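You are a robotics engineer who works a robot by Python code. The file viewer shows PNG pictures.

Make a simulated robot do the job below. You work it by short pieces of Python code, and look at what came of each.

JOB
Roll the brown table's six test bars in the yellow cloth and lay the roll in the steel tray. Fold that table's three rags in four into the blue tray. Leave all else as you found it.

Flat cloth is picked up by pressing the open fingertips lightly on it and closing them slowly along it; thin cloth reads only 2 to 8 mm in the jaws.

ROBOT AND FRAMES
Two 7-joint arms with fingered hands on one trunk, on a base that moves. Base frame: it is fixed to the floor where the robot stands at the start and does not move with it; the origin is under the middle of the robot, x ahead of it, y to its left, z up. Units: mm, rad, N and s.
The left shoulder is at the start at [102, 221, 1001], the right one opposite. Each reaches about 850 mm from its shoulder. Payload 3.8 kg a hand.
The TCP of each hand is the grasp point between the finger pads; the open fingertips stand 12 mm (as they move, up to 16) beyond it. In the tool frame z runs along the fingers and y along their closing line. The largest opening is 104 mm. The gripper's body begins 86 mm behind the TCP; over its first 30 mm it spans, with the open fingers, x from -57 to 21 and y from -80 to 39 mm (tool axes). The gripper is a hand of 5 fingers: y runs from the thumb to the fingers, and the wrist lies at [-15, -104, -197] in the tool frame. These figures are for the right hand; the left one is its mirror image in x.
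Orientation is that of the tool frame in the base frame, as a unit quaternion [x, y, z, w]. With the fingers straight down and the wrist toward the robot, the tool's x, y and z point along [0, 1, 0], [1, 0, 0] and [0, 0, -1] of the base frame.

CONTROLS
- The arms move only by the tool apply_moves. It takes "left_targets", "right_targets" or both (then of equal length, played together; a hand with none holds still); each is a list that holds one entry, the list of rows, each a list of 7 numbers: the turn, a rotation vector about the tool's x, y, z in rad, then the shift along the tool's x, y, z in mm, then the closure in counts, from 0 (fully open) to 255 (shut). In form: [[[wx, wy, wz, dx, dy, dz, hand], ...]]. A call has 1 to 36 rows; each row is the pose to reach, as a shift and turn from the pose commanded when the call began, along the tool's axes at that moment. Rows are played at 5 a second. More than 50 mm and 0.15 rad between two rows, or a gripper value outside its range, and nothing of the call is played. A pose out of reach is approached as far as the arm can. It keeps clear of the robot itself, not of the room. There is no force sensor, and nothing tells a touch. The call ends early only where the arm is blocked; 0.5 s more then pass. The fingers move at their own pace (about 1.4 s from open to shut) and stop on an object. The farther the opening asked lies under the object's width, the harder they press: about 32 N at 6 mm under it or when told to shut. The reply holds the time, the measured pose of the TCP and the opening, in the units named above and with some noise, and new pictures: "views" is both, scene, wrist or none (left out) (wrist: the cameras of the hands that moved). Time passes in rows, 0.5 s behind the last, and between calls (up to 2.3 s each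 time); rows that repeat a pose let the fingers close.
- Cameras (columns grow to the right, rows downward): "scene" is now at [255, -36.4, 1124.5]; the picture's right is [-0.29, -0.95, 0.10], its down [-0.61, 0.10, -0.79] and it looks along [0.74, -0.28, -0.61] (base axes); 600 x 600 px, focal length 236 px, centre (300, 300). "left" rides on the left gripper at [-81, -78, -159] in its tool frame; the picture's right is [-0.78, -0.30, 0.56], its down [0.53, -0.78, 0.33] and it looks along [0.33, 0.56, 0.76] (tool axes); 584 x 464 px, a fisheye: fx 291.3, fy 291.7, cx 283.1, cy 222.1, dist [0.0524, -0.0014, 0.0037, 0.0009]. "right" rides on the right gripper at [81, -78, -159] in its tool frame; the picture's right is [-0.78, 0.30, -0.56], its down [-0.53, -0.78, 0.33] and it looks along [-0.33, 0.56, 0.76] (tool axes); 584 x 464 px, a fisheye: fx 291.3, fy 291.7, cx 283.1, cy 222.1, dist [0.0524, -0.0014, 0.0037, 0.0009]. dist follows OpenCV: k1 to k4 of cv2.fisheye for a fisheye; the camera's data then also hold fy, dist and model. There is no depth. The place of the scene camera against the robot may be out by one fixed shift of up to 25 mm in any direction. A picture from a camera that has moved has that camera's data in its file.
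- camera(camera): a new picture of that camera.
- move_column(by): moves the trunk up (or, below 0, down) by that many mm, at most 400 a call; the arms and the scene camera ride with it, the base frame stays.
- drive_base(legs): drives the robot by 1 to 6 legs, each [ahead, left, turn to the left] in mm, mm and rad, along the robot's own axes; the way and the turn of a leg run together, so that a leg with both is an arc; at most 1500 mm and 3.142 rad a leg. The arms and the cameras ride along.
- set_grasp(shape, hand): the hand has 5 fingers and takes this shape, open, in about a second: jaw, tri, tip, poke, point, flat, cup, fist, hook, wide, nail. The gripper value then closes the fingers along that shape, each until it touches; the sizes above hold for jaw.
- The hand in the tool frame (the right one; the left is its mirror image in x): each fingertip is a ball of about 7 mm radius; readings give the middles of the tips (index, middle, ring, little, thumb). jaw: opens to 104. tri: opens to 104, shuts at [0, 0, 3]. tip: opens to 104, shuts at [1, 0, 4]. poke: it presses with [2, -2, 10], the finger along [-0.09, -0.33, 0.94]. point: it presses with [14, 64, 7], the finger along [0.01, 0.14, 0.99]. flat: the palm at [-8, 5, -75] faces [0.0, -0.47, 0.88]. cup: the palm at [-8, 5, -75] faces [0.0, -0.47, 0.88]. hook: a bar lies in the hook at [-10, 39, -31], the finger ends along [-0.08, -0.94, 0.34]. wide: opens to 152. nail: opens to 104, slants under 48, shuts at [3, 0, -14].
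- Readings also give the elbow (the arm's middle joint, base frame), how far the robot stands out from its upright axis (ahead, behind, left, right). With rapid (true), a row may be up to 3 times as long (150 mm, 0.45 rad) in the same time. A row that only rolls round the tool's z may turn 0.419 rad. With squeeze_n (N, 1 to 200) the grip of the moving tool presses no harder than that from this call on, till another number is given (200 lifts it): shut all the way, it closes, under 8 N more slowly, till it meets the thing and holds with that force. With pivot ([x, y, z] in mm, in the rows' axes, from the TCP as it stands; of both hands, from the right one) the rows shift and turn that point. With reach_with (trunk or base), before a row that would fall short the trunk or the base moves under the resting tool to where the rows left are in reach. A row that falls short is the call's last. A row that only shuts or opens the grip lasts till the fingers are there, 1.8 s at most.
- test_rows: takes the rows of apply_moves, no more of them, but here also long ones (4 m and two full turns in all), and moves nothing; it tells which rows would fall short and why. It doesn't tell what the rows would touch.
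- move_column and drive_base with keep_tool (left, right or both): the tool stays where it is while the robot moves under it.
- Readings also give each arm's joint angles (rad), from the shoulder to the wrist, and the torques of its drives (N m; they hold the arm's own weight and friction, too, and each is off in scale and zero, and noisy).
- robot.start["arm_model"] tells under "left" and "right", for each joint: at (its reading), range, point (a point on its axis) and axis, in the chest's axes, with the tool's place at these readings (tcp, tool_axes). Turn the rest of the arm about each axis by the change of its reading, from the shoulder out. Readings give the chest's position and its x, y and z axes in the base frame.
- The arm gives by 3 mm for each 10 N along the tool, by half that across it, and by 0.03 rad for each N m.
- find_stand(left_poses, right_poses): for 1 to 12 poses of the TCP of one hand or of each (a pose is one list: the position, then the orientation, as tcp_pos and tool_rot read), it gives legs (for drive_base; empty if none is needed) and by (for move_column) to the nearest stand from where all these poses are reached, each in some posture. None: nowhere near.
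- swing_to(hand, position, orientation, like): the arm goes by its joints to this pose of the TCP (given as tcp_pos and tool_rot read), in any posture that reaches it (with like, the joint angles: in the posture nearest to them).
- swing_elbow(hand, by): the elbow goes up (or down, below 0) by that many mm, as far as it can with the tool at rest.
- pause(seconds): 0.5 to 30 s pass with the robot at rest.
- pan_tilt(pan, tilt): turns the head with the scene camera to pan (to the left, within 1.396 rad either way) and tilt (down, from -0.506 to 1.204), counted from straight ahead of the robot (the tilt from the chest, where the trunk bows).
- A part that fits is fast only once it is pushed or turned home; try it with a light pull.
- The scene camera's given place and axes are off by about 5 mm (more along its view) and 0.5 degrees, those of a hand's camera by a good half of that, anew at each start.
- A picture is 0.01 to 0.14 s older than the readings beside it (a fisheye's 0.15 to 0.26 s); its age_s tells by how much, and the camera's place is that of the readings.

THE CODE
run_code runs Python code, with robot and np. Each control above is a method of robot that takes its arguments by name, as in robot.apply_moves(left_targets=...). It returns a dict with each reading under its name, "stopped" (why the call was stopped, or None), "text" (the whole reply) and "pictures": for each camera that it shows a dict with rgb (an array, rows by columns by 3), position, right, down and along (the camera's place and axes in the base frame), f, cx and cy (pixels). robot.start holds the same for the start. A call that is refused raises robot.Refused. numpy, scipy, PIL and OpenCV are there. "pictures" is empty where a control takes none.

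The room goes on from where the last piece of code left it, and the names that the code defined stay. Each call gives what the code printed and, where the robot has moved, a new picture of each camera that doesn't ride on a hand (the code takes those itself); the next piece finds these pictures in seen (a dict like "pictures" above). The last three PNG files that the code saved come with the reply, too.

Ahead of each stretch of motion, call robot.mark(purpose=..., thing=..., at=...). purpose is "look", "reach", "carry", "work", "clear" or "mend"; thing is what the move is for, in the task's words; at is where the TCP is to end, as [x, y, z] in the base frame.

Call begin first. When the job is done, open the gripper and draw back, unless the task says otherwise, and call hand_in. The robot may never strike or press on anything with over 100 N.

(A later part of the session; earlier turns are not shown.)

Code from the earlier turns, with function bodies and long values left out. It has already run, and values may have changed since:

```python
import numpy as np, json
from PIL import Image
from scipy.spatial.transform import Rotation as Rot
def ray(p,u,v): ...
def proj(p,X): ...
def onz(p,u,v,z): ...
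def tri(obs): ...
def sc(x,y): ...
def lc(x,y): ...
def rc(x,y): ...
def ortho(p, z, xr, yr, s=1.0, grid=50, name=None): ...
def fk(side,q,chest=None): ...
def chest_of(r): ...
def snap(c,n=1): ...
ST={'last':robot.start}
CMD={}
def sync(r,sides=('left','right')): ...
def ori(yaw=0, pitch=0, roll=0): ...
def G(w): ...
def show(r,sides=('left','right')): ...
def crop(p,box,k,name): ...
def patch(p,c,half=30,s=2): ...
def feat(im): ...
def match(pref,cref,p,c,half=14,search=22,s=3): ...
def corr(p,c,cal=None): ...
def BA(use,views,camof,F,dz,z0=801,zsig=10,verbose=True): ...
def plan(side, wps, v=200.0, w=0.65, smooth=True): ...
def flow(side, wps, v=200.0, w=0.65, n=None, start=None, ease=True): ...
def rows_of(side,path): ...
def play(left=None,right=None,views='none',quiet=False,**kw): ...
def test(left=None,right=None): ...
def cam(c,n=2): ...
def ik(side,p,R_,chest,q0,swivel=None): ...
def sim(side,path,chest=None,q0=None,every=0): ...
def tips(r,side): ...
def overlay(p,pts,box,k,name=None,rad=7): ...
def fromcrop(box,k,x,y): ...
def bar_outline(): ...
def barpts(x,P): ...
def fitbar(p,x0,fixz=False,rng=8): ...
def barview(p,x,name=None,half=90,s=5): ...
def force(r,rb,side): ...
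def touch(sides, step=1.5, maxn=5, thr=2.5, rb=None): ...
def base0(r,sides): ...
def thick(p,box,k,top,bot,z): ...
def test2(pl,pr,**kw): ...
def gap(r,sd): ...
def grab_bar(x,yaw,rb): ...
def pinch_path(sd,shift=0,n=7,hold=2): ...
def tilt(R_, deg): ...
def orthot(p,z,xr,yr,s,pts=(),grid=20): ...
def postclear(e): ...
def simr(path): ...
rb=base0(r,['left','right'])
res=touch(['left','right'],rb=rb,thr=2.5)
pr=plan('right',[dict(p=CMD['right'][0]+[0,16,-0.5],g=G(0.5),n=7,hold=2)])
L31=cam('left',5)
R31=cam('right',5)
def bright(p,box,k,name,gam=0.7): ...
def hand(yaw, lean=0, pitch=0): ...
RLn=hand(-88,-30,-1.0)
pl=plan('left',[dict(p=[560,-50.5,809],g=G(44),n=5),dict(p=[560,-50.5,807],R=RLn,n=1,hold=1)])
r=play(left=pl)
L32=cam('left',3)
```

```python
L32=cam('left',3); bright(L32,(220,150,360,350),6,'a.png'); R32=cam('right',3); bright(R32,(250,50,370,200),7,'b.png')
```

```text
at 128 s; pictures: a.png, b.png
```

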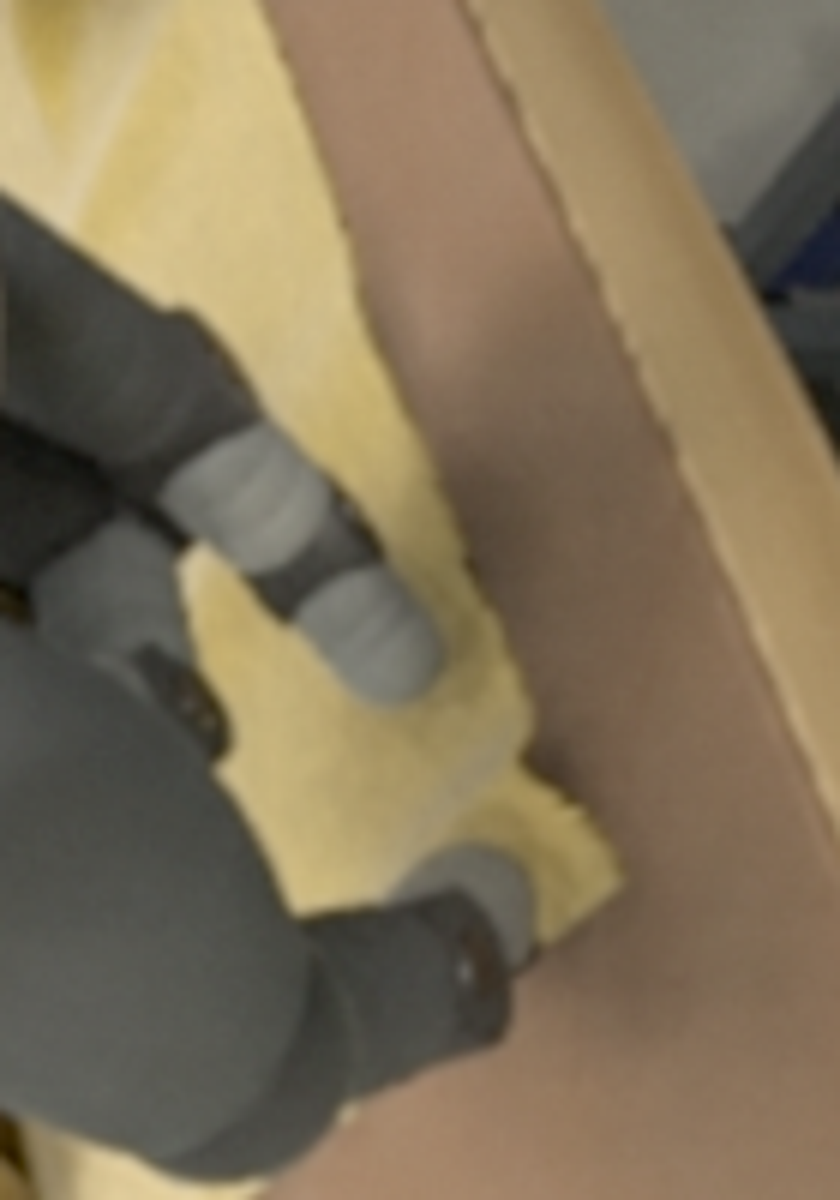

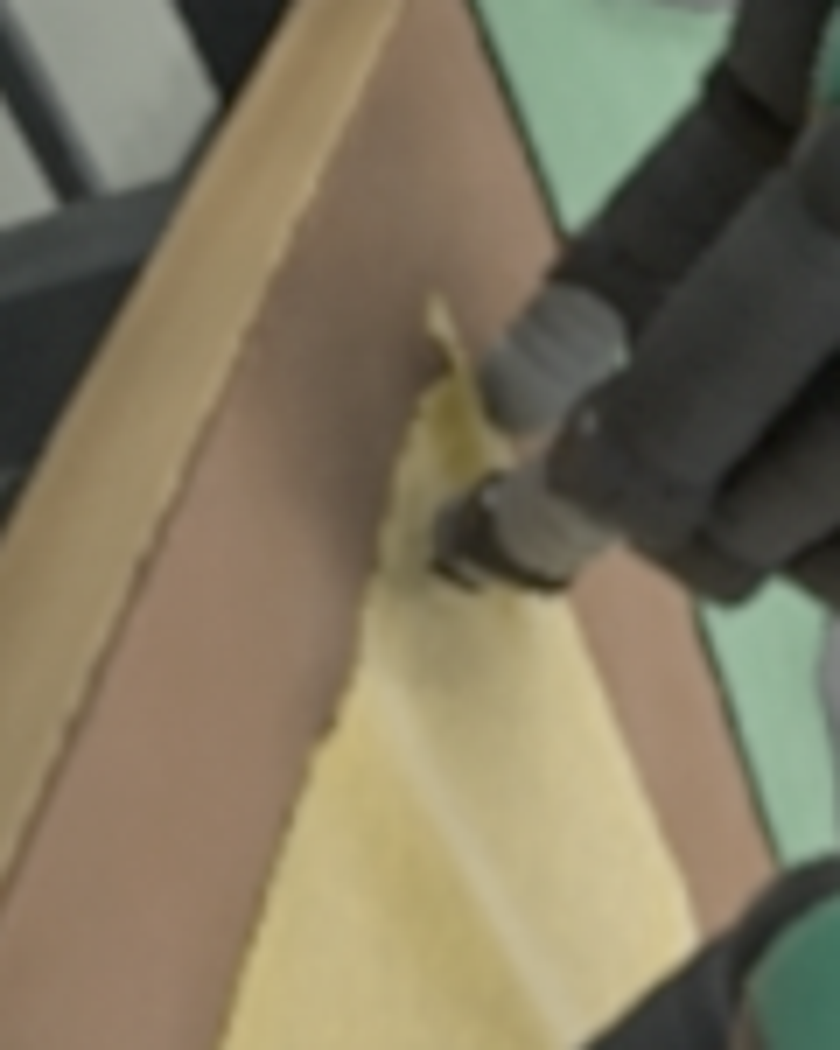

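```python
pl=plan('left',[dict(p=CMD['left'][0]+[0,-11,0],g=G(0.5),n=7,hold=2)])
r=play(left=pl,squeeze_n=12); print(r['left_fingertips'],r['right_fingertips'],force(r,rb,'left'),tips(r,'left')[[0,4]])
L33=cam('left',1); bright(L33,(220,150,360,350),6,'a.png'); R33=cam('right',1); bright(R33,(230,50,370,300),5,'b.png')
```

```text
t 129.7 stopped None base [221.2, -130.9, -0.004] chest [209.6, -135.3, 1230.2] out [370.0, 380.0, 510.0, 520.0]
  left [559.8 -61.  810. ] err [-0.2  0.5  3. ] [-0.0, 0.003, -0.006] w 12.2 elbow [284.1, 305.0, 1036.0] q [0.136, 0.923, -0.855, 2.232, 0.515, -0.709, -0.637]
[[-2.3, 5.3, 1.5], [7.6, -1.9, -57.4], [25.0, -4.8, -64.9], [37.2, -5.1, -70.5], [-0.7, -8.9, 1.2]] [[2.0, 5.6, 1.6], [-8.9, -1.7, -58.8], [-25.9, -4.5, -65.4], [-37.0, -4.9, -70.8], [-0.8, -10.6, 2.5]] (4.832371381562759, 0.5417619488912433) [[558.8 -66.3 807.5]
 [559.4 -52.1 808.7]]
at 130 s; pictures: scene, a.png, b.png
```

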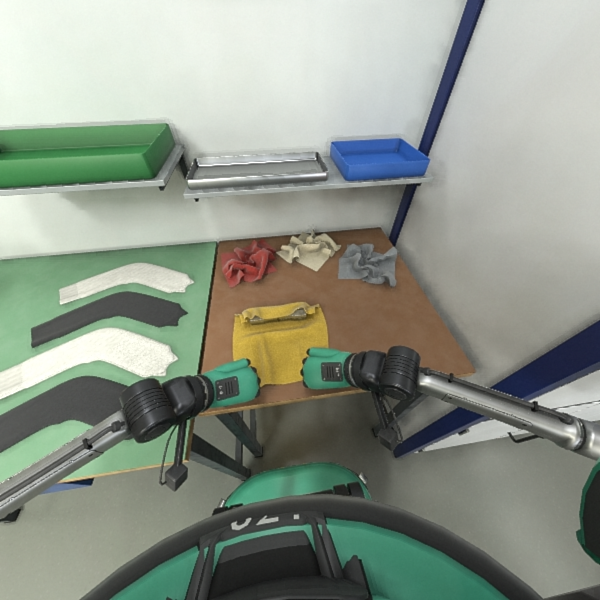

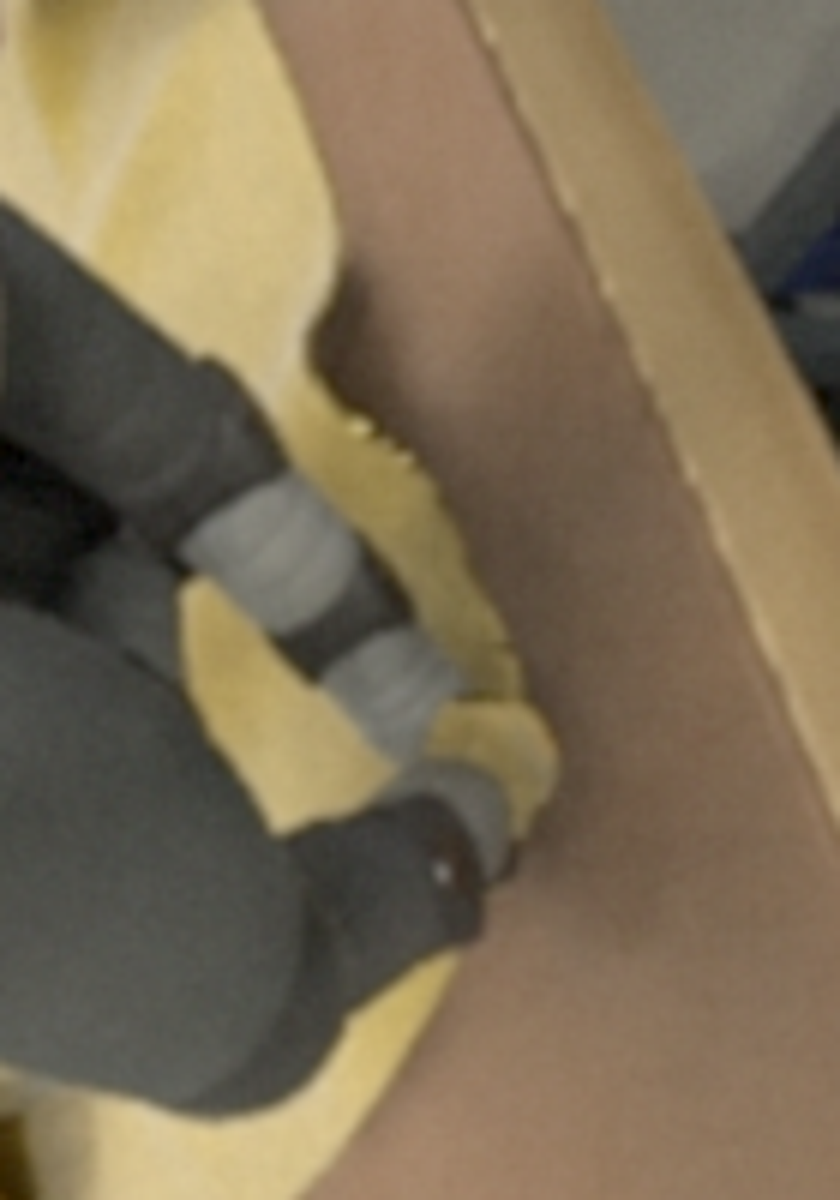

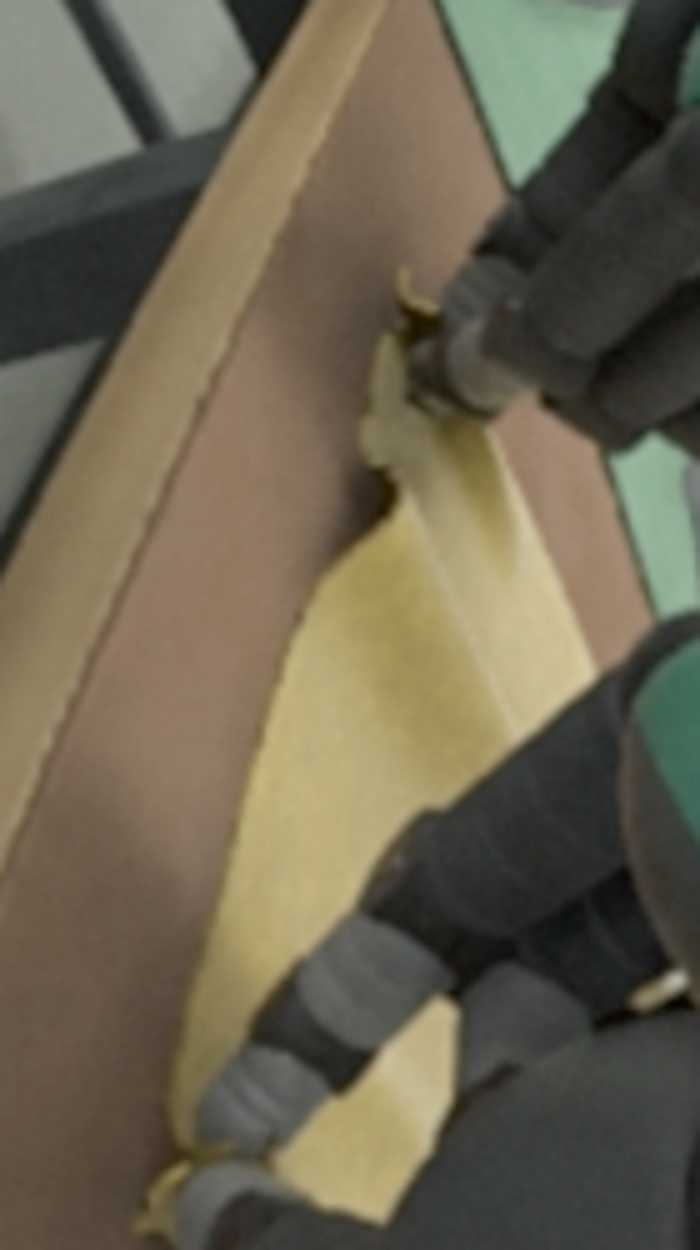

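```python
robot.mark(purpose='work',thing='yellow cloth',at=[563,-220,840])
pl=plan('left',[dict(p=[560,-61,820],v=30),dict(p=[563,-60,840],v=50)]); pr=plan('right',[dict(p=[559,-219.5,819],v=30),dict(p=[562,-220,839],v=50)])
r=play(pl,pr); print(r['left_fingertips'],r['right_fingertips'])
L34=cam('left',1); bright(L34,(130,30,480,380),3,'a.png'); R34=cam('right',1); bright(R34,(100,30,450,380),3,'b.png')
```

```text
t 131.3 stopped None base [221.2, -130.9, -0.004] chest [210.8, -134.9, 1229.1] out [370.0, 380.0, 520.0, 530.0]
  left [562.9 -59.4 840.4] err [-0.1  0.6  0.4] [-0.0, 0.0, -0.006] w 10.1 elbow [291.3, 312.1, 1044.2] q [0.173, 0.958, -0.824, 2.309, 0.569, -0.778, -0.614]
  right [ 562.5 -219.8  839.6] err [0.5 0.2 0.6] [-0.0, -0.001, -0.001] w 7.0 elbow [274.0, -588.1, 1048.2] q [0.08, 0.981, -0.738, 2.306, 0.623, -0.703, -0.668]
[[-1.4, 5.9, 3.0], [7.6, -1.9, -57.4], [25.3, -3.8, -64.8], [37.2, -5.1, -70.5], [-0.1, -8.9, 2.0]] [[1.3, 6.2, 2.8], [-8.7, -2.1, -58.2], [-25.9, -4.5, -65.4], [-37.3, -4.8, -70.0], [0.0, -8.7, 1.7]]
at 132 s; pictures: scene, a.png, b.png
```

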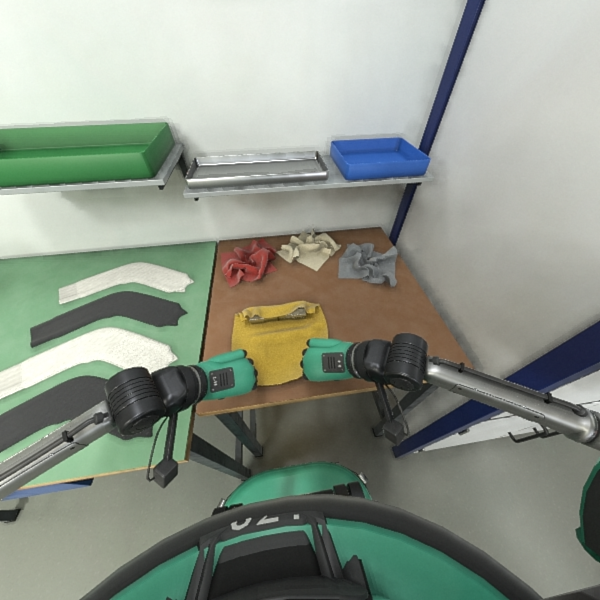

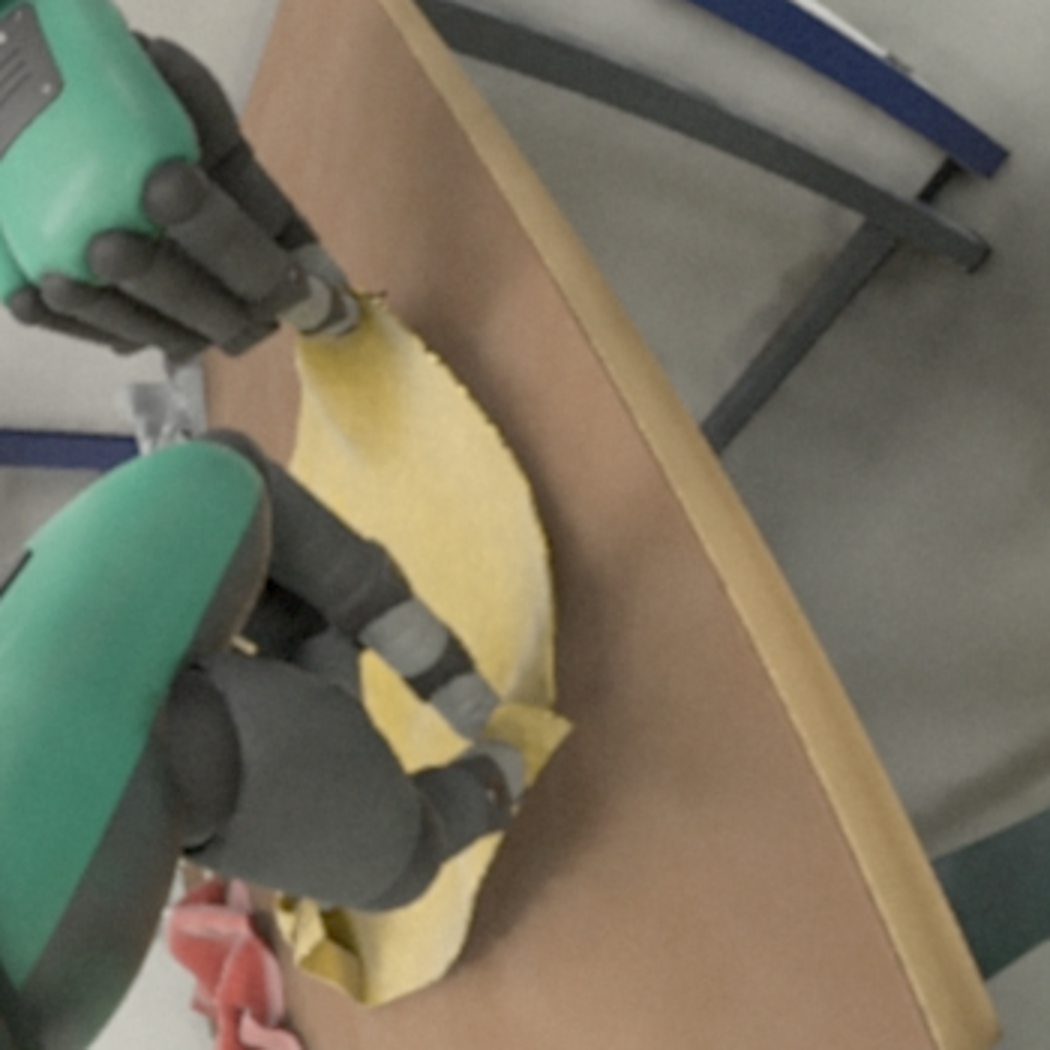

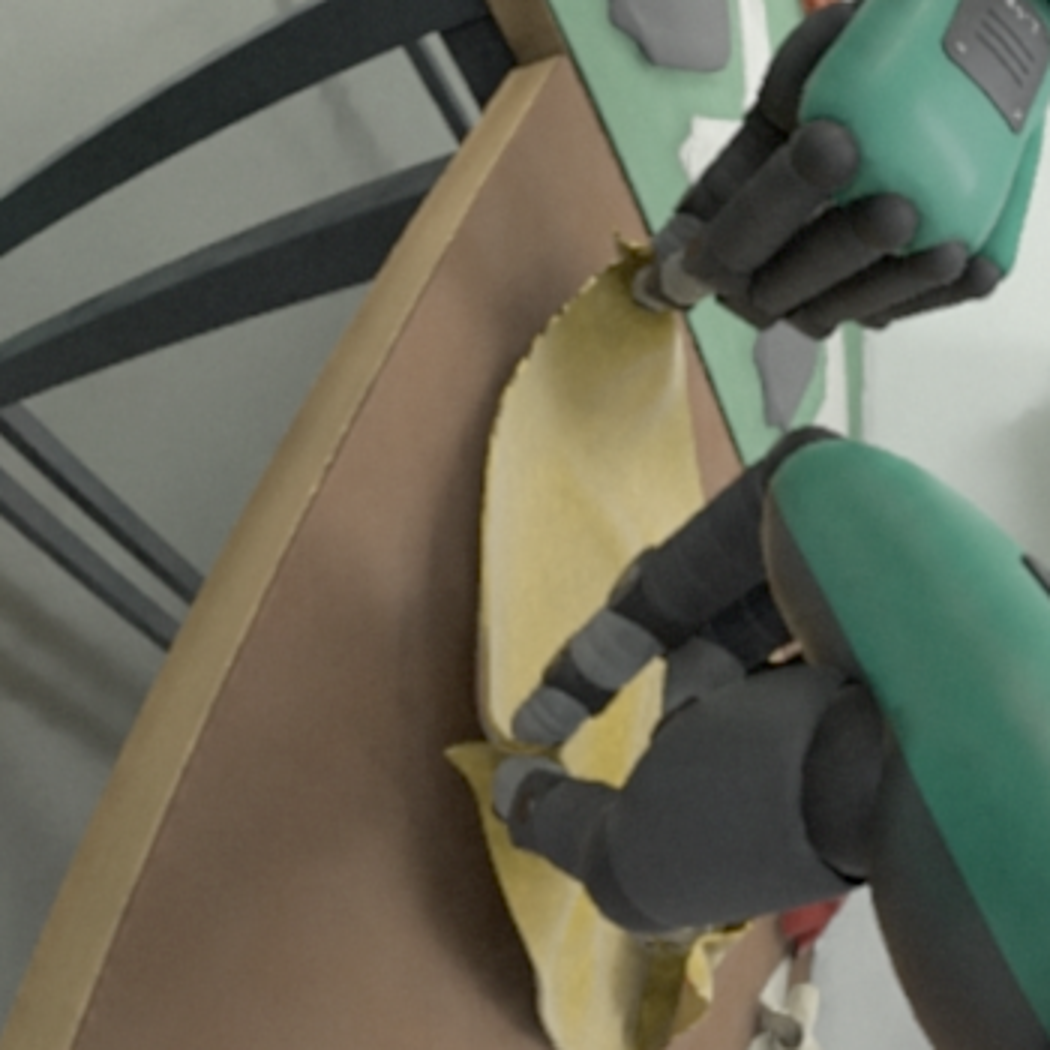

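```python
W=[(590,895,28,4),(640,935,22,8),(705,952,13,10),(765,933,6,10),(802,890,3,10)]
pl=flow('left',[dict(p=[x+1,-60+s*0.8,z+1],R=hand(-86+(30-l)*0.4,-l),v=110) for x,z,l,s in W]); pr=flow('right',[dict(p=[x,-220-s*1.3,z],R=hand(86-(30-l)*0.4,l),v=110) for x,z,l,s in W],n=len(pl))
simr(pr); sim('left',pl); test2(pl,pr); print(len(pl),len(pr))
```

```text
post clearance of the elbow centre 89 at [ 388.8 -544.7 1049.8] end elbow [ 473.3 -453.  1062.7] q [0.92, 0.4, -0.72, 1.18, 1.25, -1.27, -0.94] err 0.0
left end elbow [ 478.1  177.7 1065.3] wrist [ 780.8   50.2 1088.7] q [0.94, 0.39, -0.76, 1.18, 1.25, -1.25, -0.91] worst 0.0 min-y elbow [ 478.1  177.7 1065.3]
15 every row is in reach
15 15
at 132 s; pictures: scene
```

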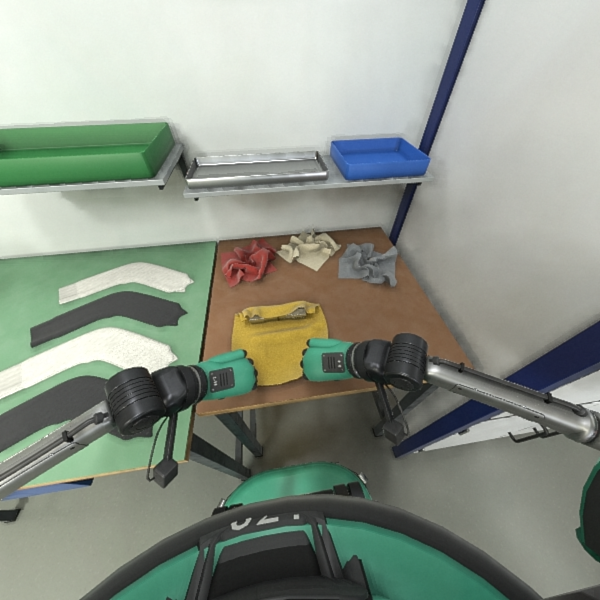

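```python
r=robot.swing_elbow(hand='right',by=-55); ST['last']=r; show(r,('right',))
m=simr(pr)
if m>105 and test2(pl,pr):
    robot.mark(purpose='work',thing='yellow cloth',at=[802,-233,890])
    r=play(pl,pr); print(r['left_fingertips'],r['right_fingertips'])
    L35=cam('left',1); crop(L35,(0,0,584,464),2,'a.png'); R35=cam('right',1); crop(R35,(0,0,584,464),2,'b.png')
    S35=cam('scene',2);crop(S35,(200,220,360,370),7,'c.png')
```

```text
t 132.7 stopped None base [221.2, -130.9, -0.004] chest [210.0, -134.5, 1229.6] out [370.0, 380.0, 520.0, 480.0]
  right [ 562.2 -220.1  838.8] err [ 0.2 -0.1 -0.2] [-0.002, -0.001, 0.001] w 7.0 elbow [219.0, -538.1, 999.1] q [-0.187, 0.712, -0.431, 2.302, 0.686, -0.876, -0.997]
post clearance of the elbow centre 143 at [ 372.4 -492.2  998.5] end elbow [ 465.7 -422.  1040.4] q [0.83, 0.27, -0.48, 1.18, 1.04, -1.39, -1.0] err 0.0
15 every row is in reach
t 136.6 stopped None base [221.2, -130.9, -0.004] chest [210.0, -134.8, 1229.6] out [640.0, 380.0, 390.0, 360.0]
  left [802.3 -51.9 890.8] err [-0.7  0.1 -0.2] [-0.003, -0.002, 0.004] w 5.1 elbow [477.0, 176.1, 1064.1] q [0.934, 0.382, -0.74, 1.175, 1.246, -1.257, -0.922]
  right [ 802.1 -232.4  890.2] err [0.1 0.6 0.2] [-0.005, 0.001, -0.004] w 0.8 elbow [467.2, -423.9, 1040.9] q [0.834, 0.281, -0.489, 1.178, 1.054, -1.388, -1.002]
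[[-2.8, 5.8, 2.0], [8.8, -1.7, -59.1], [26.4, -3.8, -64.0], [37.2, -5.1, -70.5], [-0.1, -8.9, 2.0]] [[0.3, 5.8, 4.0], [-8.7, -2.1, -58.2], [-25.5, -4.6, -65.3], [-36.7, -4.9, -70.1], [-1.0, -7.8, 1.4]]
at 137 s; pictures: scene, a.png, b.png, c.png
```

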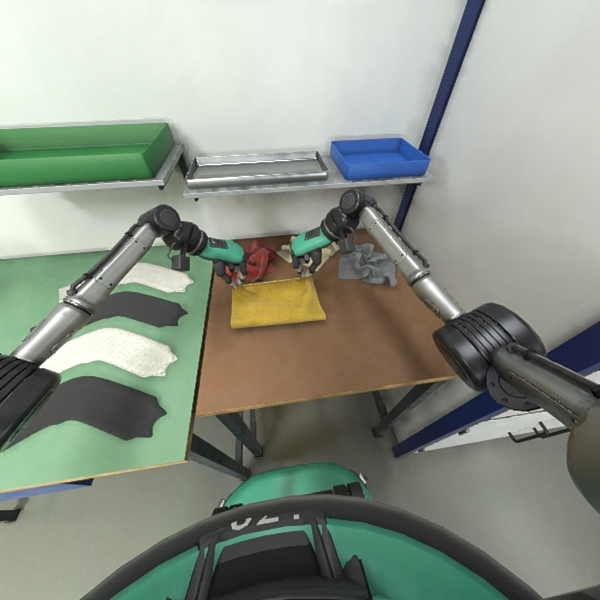

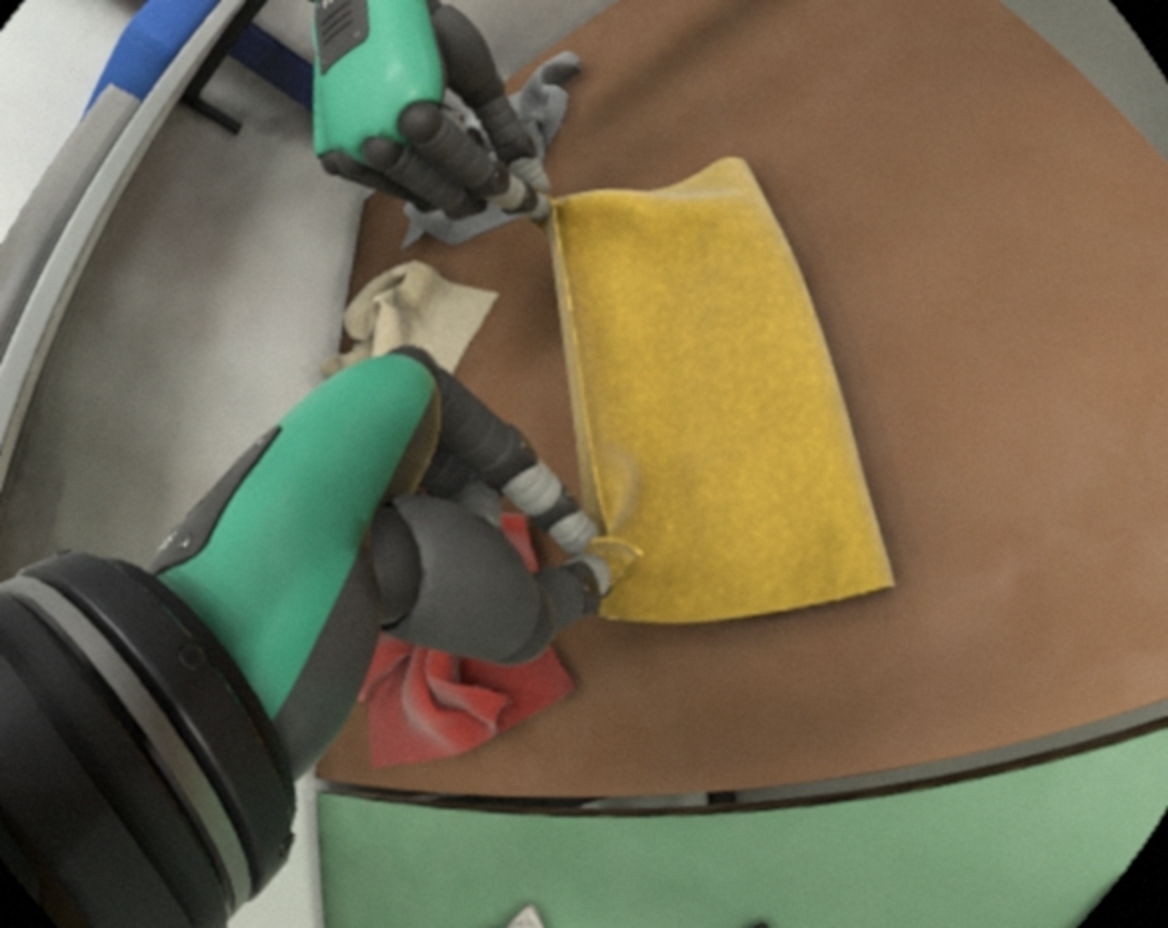

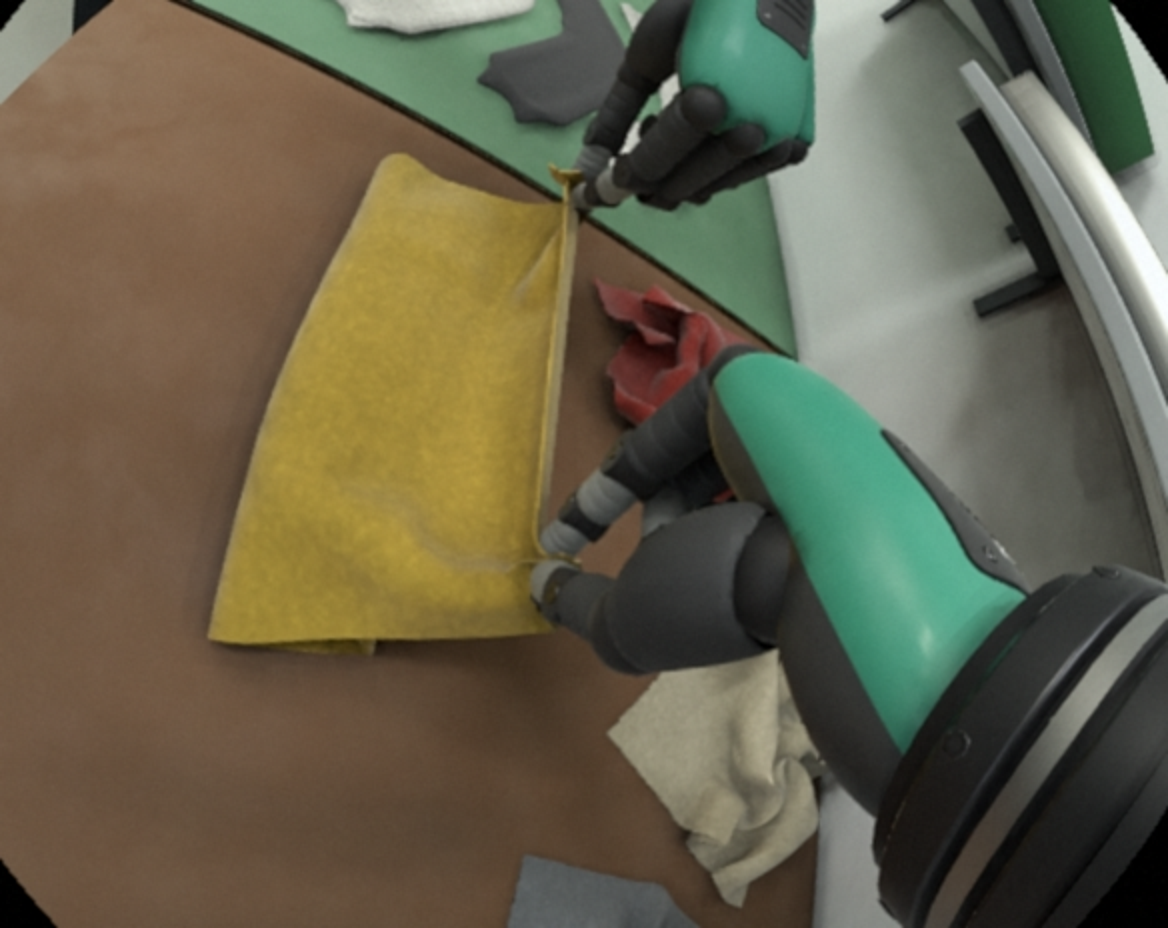

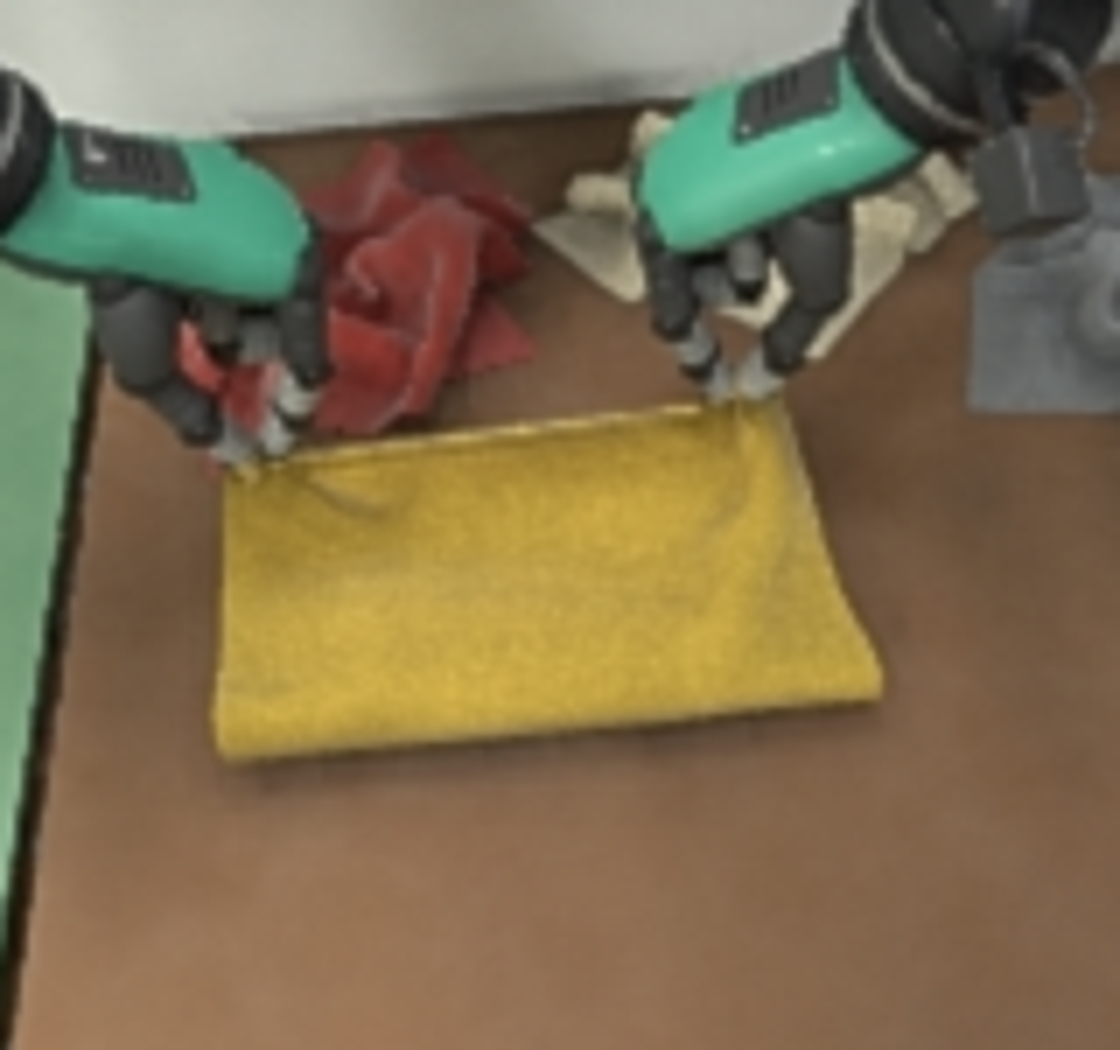

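```python
robot.mark(purpose='work',thing='yellow cloth',at=[826,-231,815])
pl=flow('left',[dict(p=[826,-53,856],R=hand(-74,0),v=70),dict(p=[829,-54,832],v=50),dict(p=[826,-54,817],v=40)]); pr=flow('right',[dict(p=[825,-231,854],R=hand(74,0),v=70),dict(p=[828,-230,830],v=50),dict(p=[825,-230,815],v=40)],n=len(pl))
if test2(pl,pr):
    r=play(pl,pr); print(r['left_fingertips'],r['right_fingertips'])
    L36=cam('left',1); crop(L36,(130,30,480,380),3,'a.png'); R36=cam('right',1); crop(R36,(70,30,420,380),3,'b.png')
    S36=cam('scene',2);crop(S36,(200,220,360,370),7,'c.png')
```

```text
8 every row is in reach
t 139.0 stopped None base [221.2, -130.9, -0.004] chest [210.8, -135.2, 1229.8] out [670.0, 380.0, 350.0, 360.0]
  left [826.1 -53.8 817.5] err [0.1 0.2 0.5] [0.002, 0.002, -0.002] w 5.7 elbow [495.1, 126.0, 1070.1] q [0.988, 0.208, -0.735, 0.735, 1.264, -1.155, -1.152]
  right [ 825.2 -229.5  815.1] err [0.2 0.5 0.1] [0.003, -0.006, -0.005] w 1.7 elbow [488.1, -387.1, 1058.2] q [0.93, 0.15, -0.497, 0.737, 1.059, -1.239, -1.213]
[[-2.8, 5.8, 2.0], [8.0, -1.8, -58.0], [26.4, -3.8, -64.0], [37.2, -5.1, -70.5], [-0.1, -8.9, 2.0]] [[0.3, 5.8, 4.0], [-8.7, -2.1, -58.2], [-25.5, -4.6, -65.3], [-37.1, -5.0, -69.6], [-1.0, -7.8, 1.4]]
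at 139 s; pictures: scene, a.png, b.png, c.png
```

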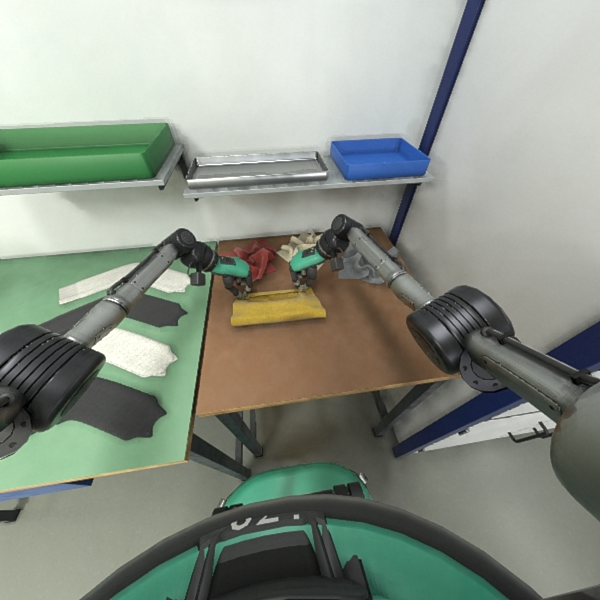

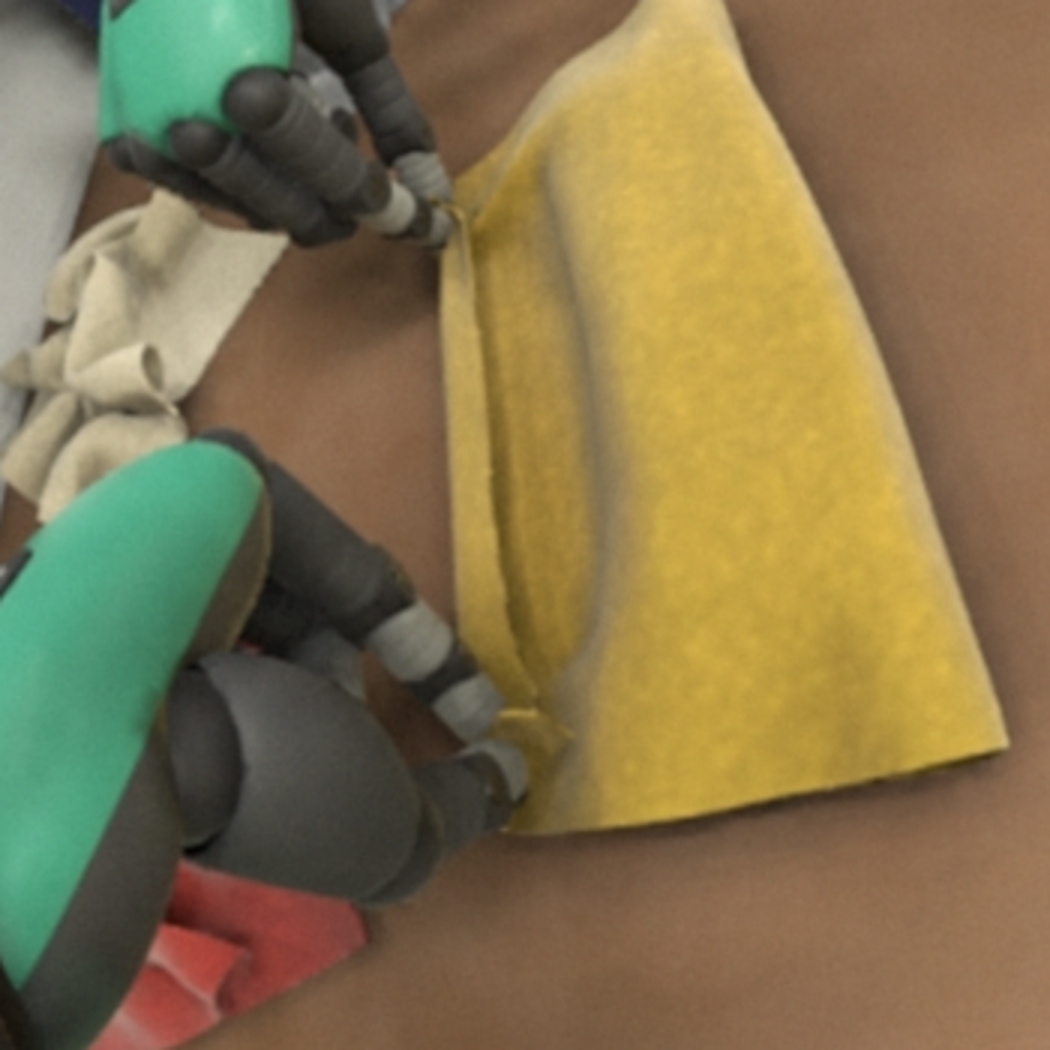

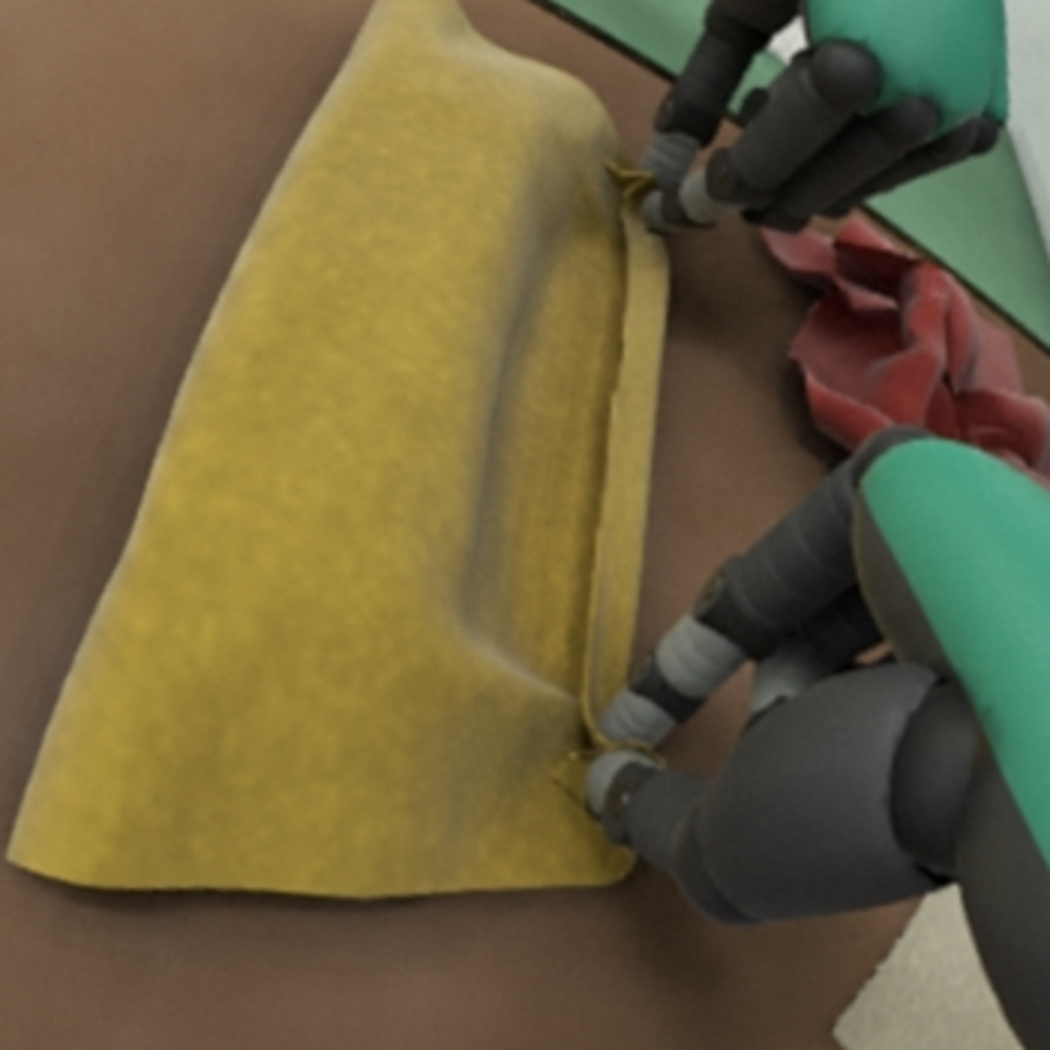

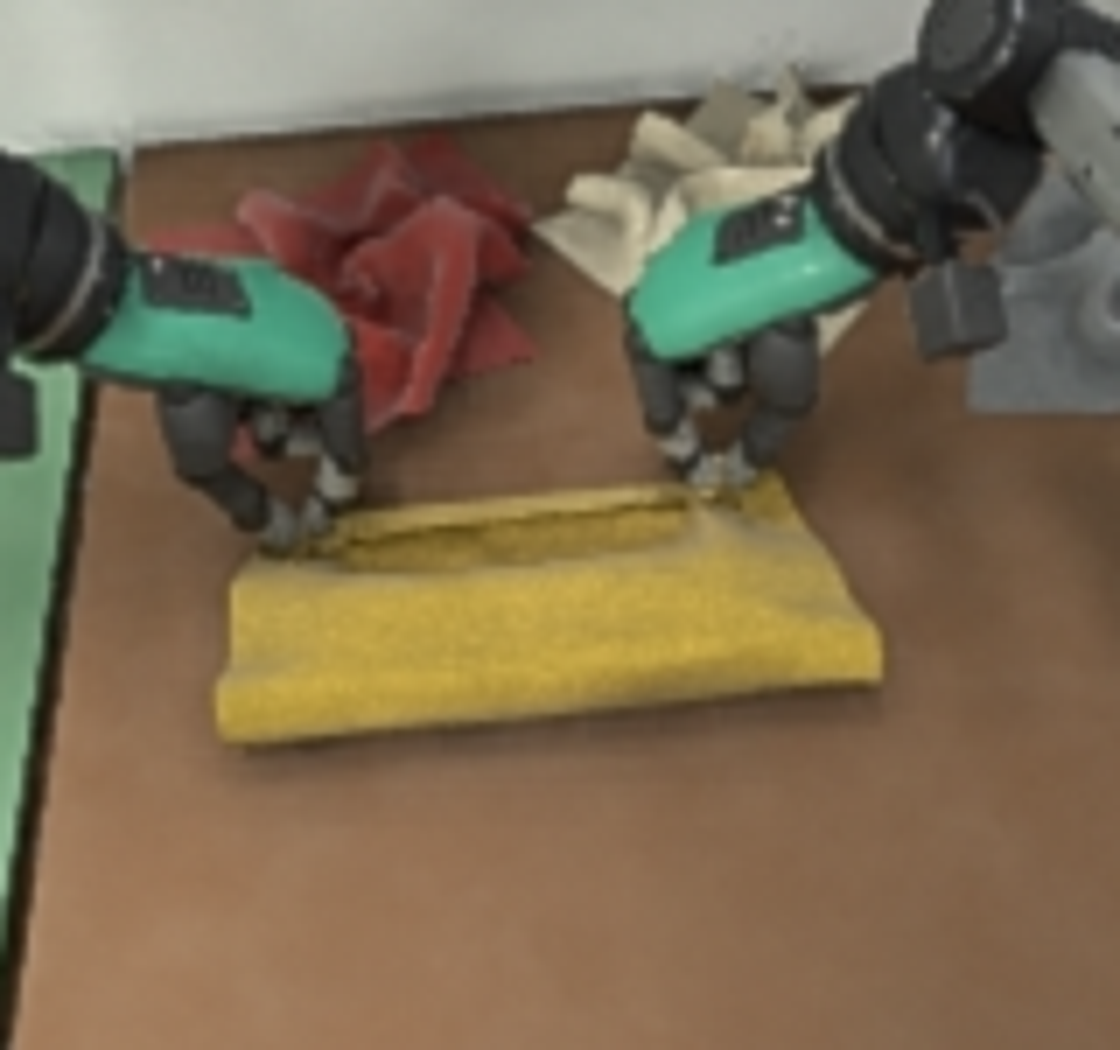

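```python
robot.mark(purpose='clear',thing='yellow cloth',at=[800,-260,900])
pl=plan('left',[dict(p=[830,-52,816],g=G(28),n=2,hold=1)]); pr=plan('right',[dict(p=[829,-232,814],g=G(28),n=2,hold=1)])
pl+=flow('left',[dict(p=[832,-48,845],v=70),dict(p=[770,-15,900],R=hand(-40,0))],start=pl[-1]); pr+=flow('right',[dict(p=[831,-236,843],v=70),dict(p=[740,-330,900],R=hand(35,0))],start=pr[-1])
simr(pr)
if test2(pl,pr):
    r=play(pl,pr)
    L37=cam('left',2); R37=cam('right',2); S37=cam('scene',5)
    crop(S37,(175,125,445,205),5,'a.png')
    Image.fromarray(np.hstack([orthot(L37,801,(660,880),(-300,10),2.4),orthot(R37,801,(660,880),(-300,10),2.4)])).save('b.png')
    crop(R37,(0,0,584,464),2,'c.png')
```

```text
post clearance of the elbow centre 136 at [ 364.9 -504.  1001.2] end elbow [ 364.9 -504.  1001.2] q [0.42, 0.56, -0.29, 1.79, 0.8, -1.31, -0.22] err 0.0
11 every row is in reach
t 142.4 stopped None base [221.2, -130.9, -0.004] chest [210.9, -135.0, 1229.8] out [600.0, 380.0, 450.0, 440.0]
  left [769.2 -14.9 900.2] err [-0.8  0.1  0.2] [-0.003, 0.005, -0.001] w 26.2 elbow [423.0, 235.9, 1042.0] q [0.724, 0.604, -0.702, 1.644, 0.901, -1.152, -0.075]
  right [ 740.6 -329.2  900.1] err [0.6 0.8 0.1] [0.001, 0.002, -0.001] w 28.5 elbow [365.1, -500.1, 999.2] q [0.422, 0.541, -0.279, 1.785, 0.796, -1.319, -0.229]
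at 142 s; pictures: scene, a.png, b.png, c.png
```

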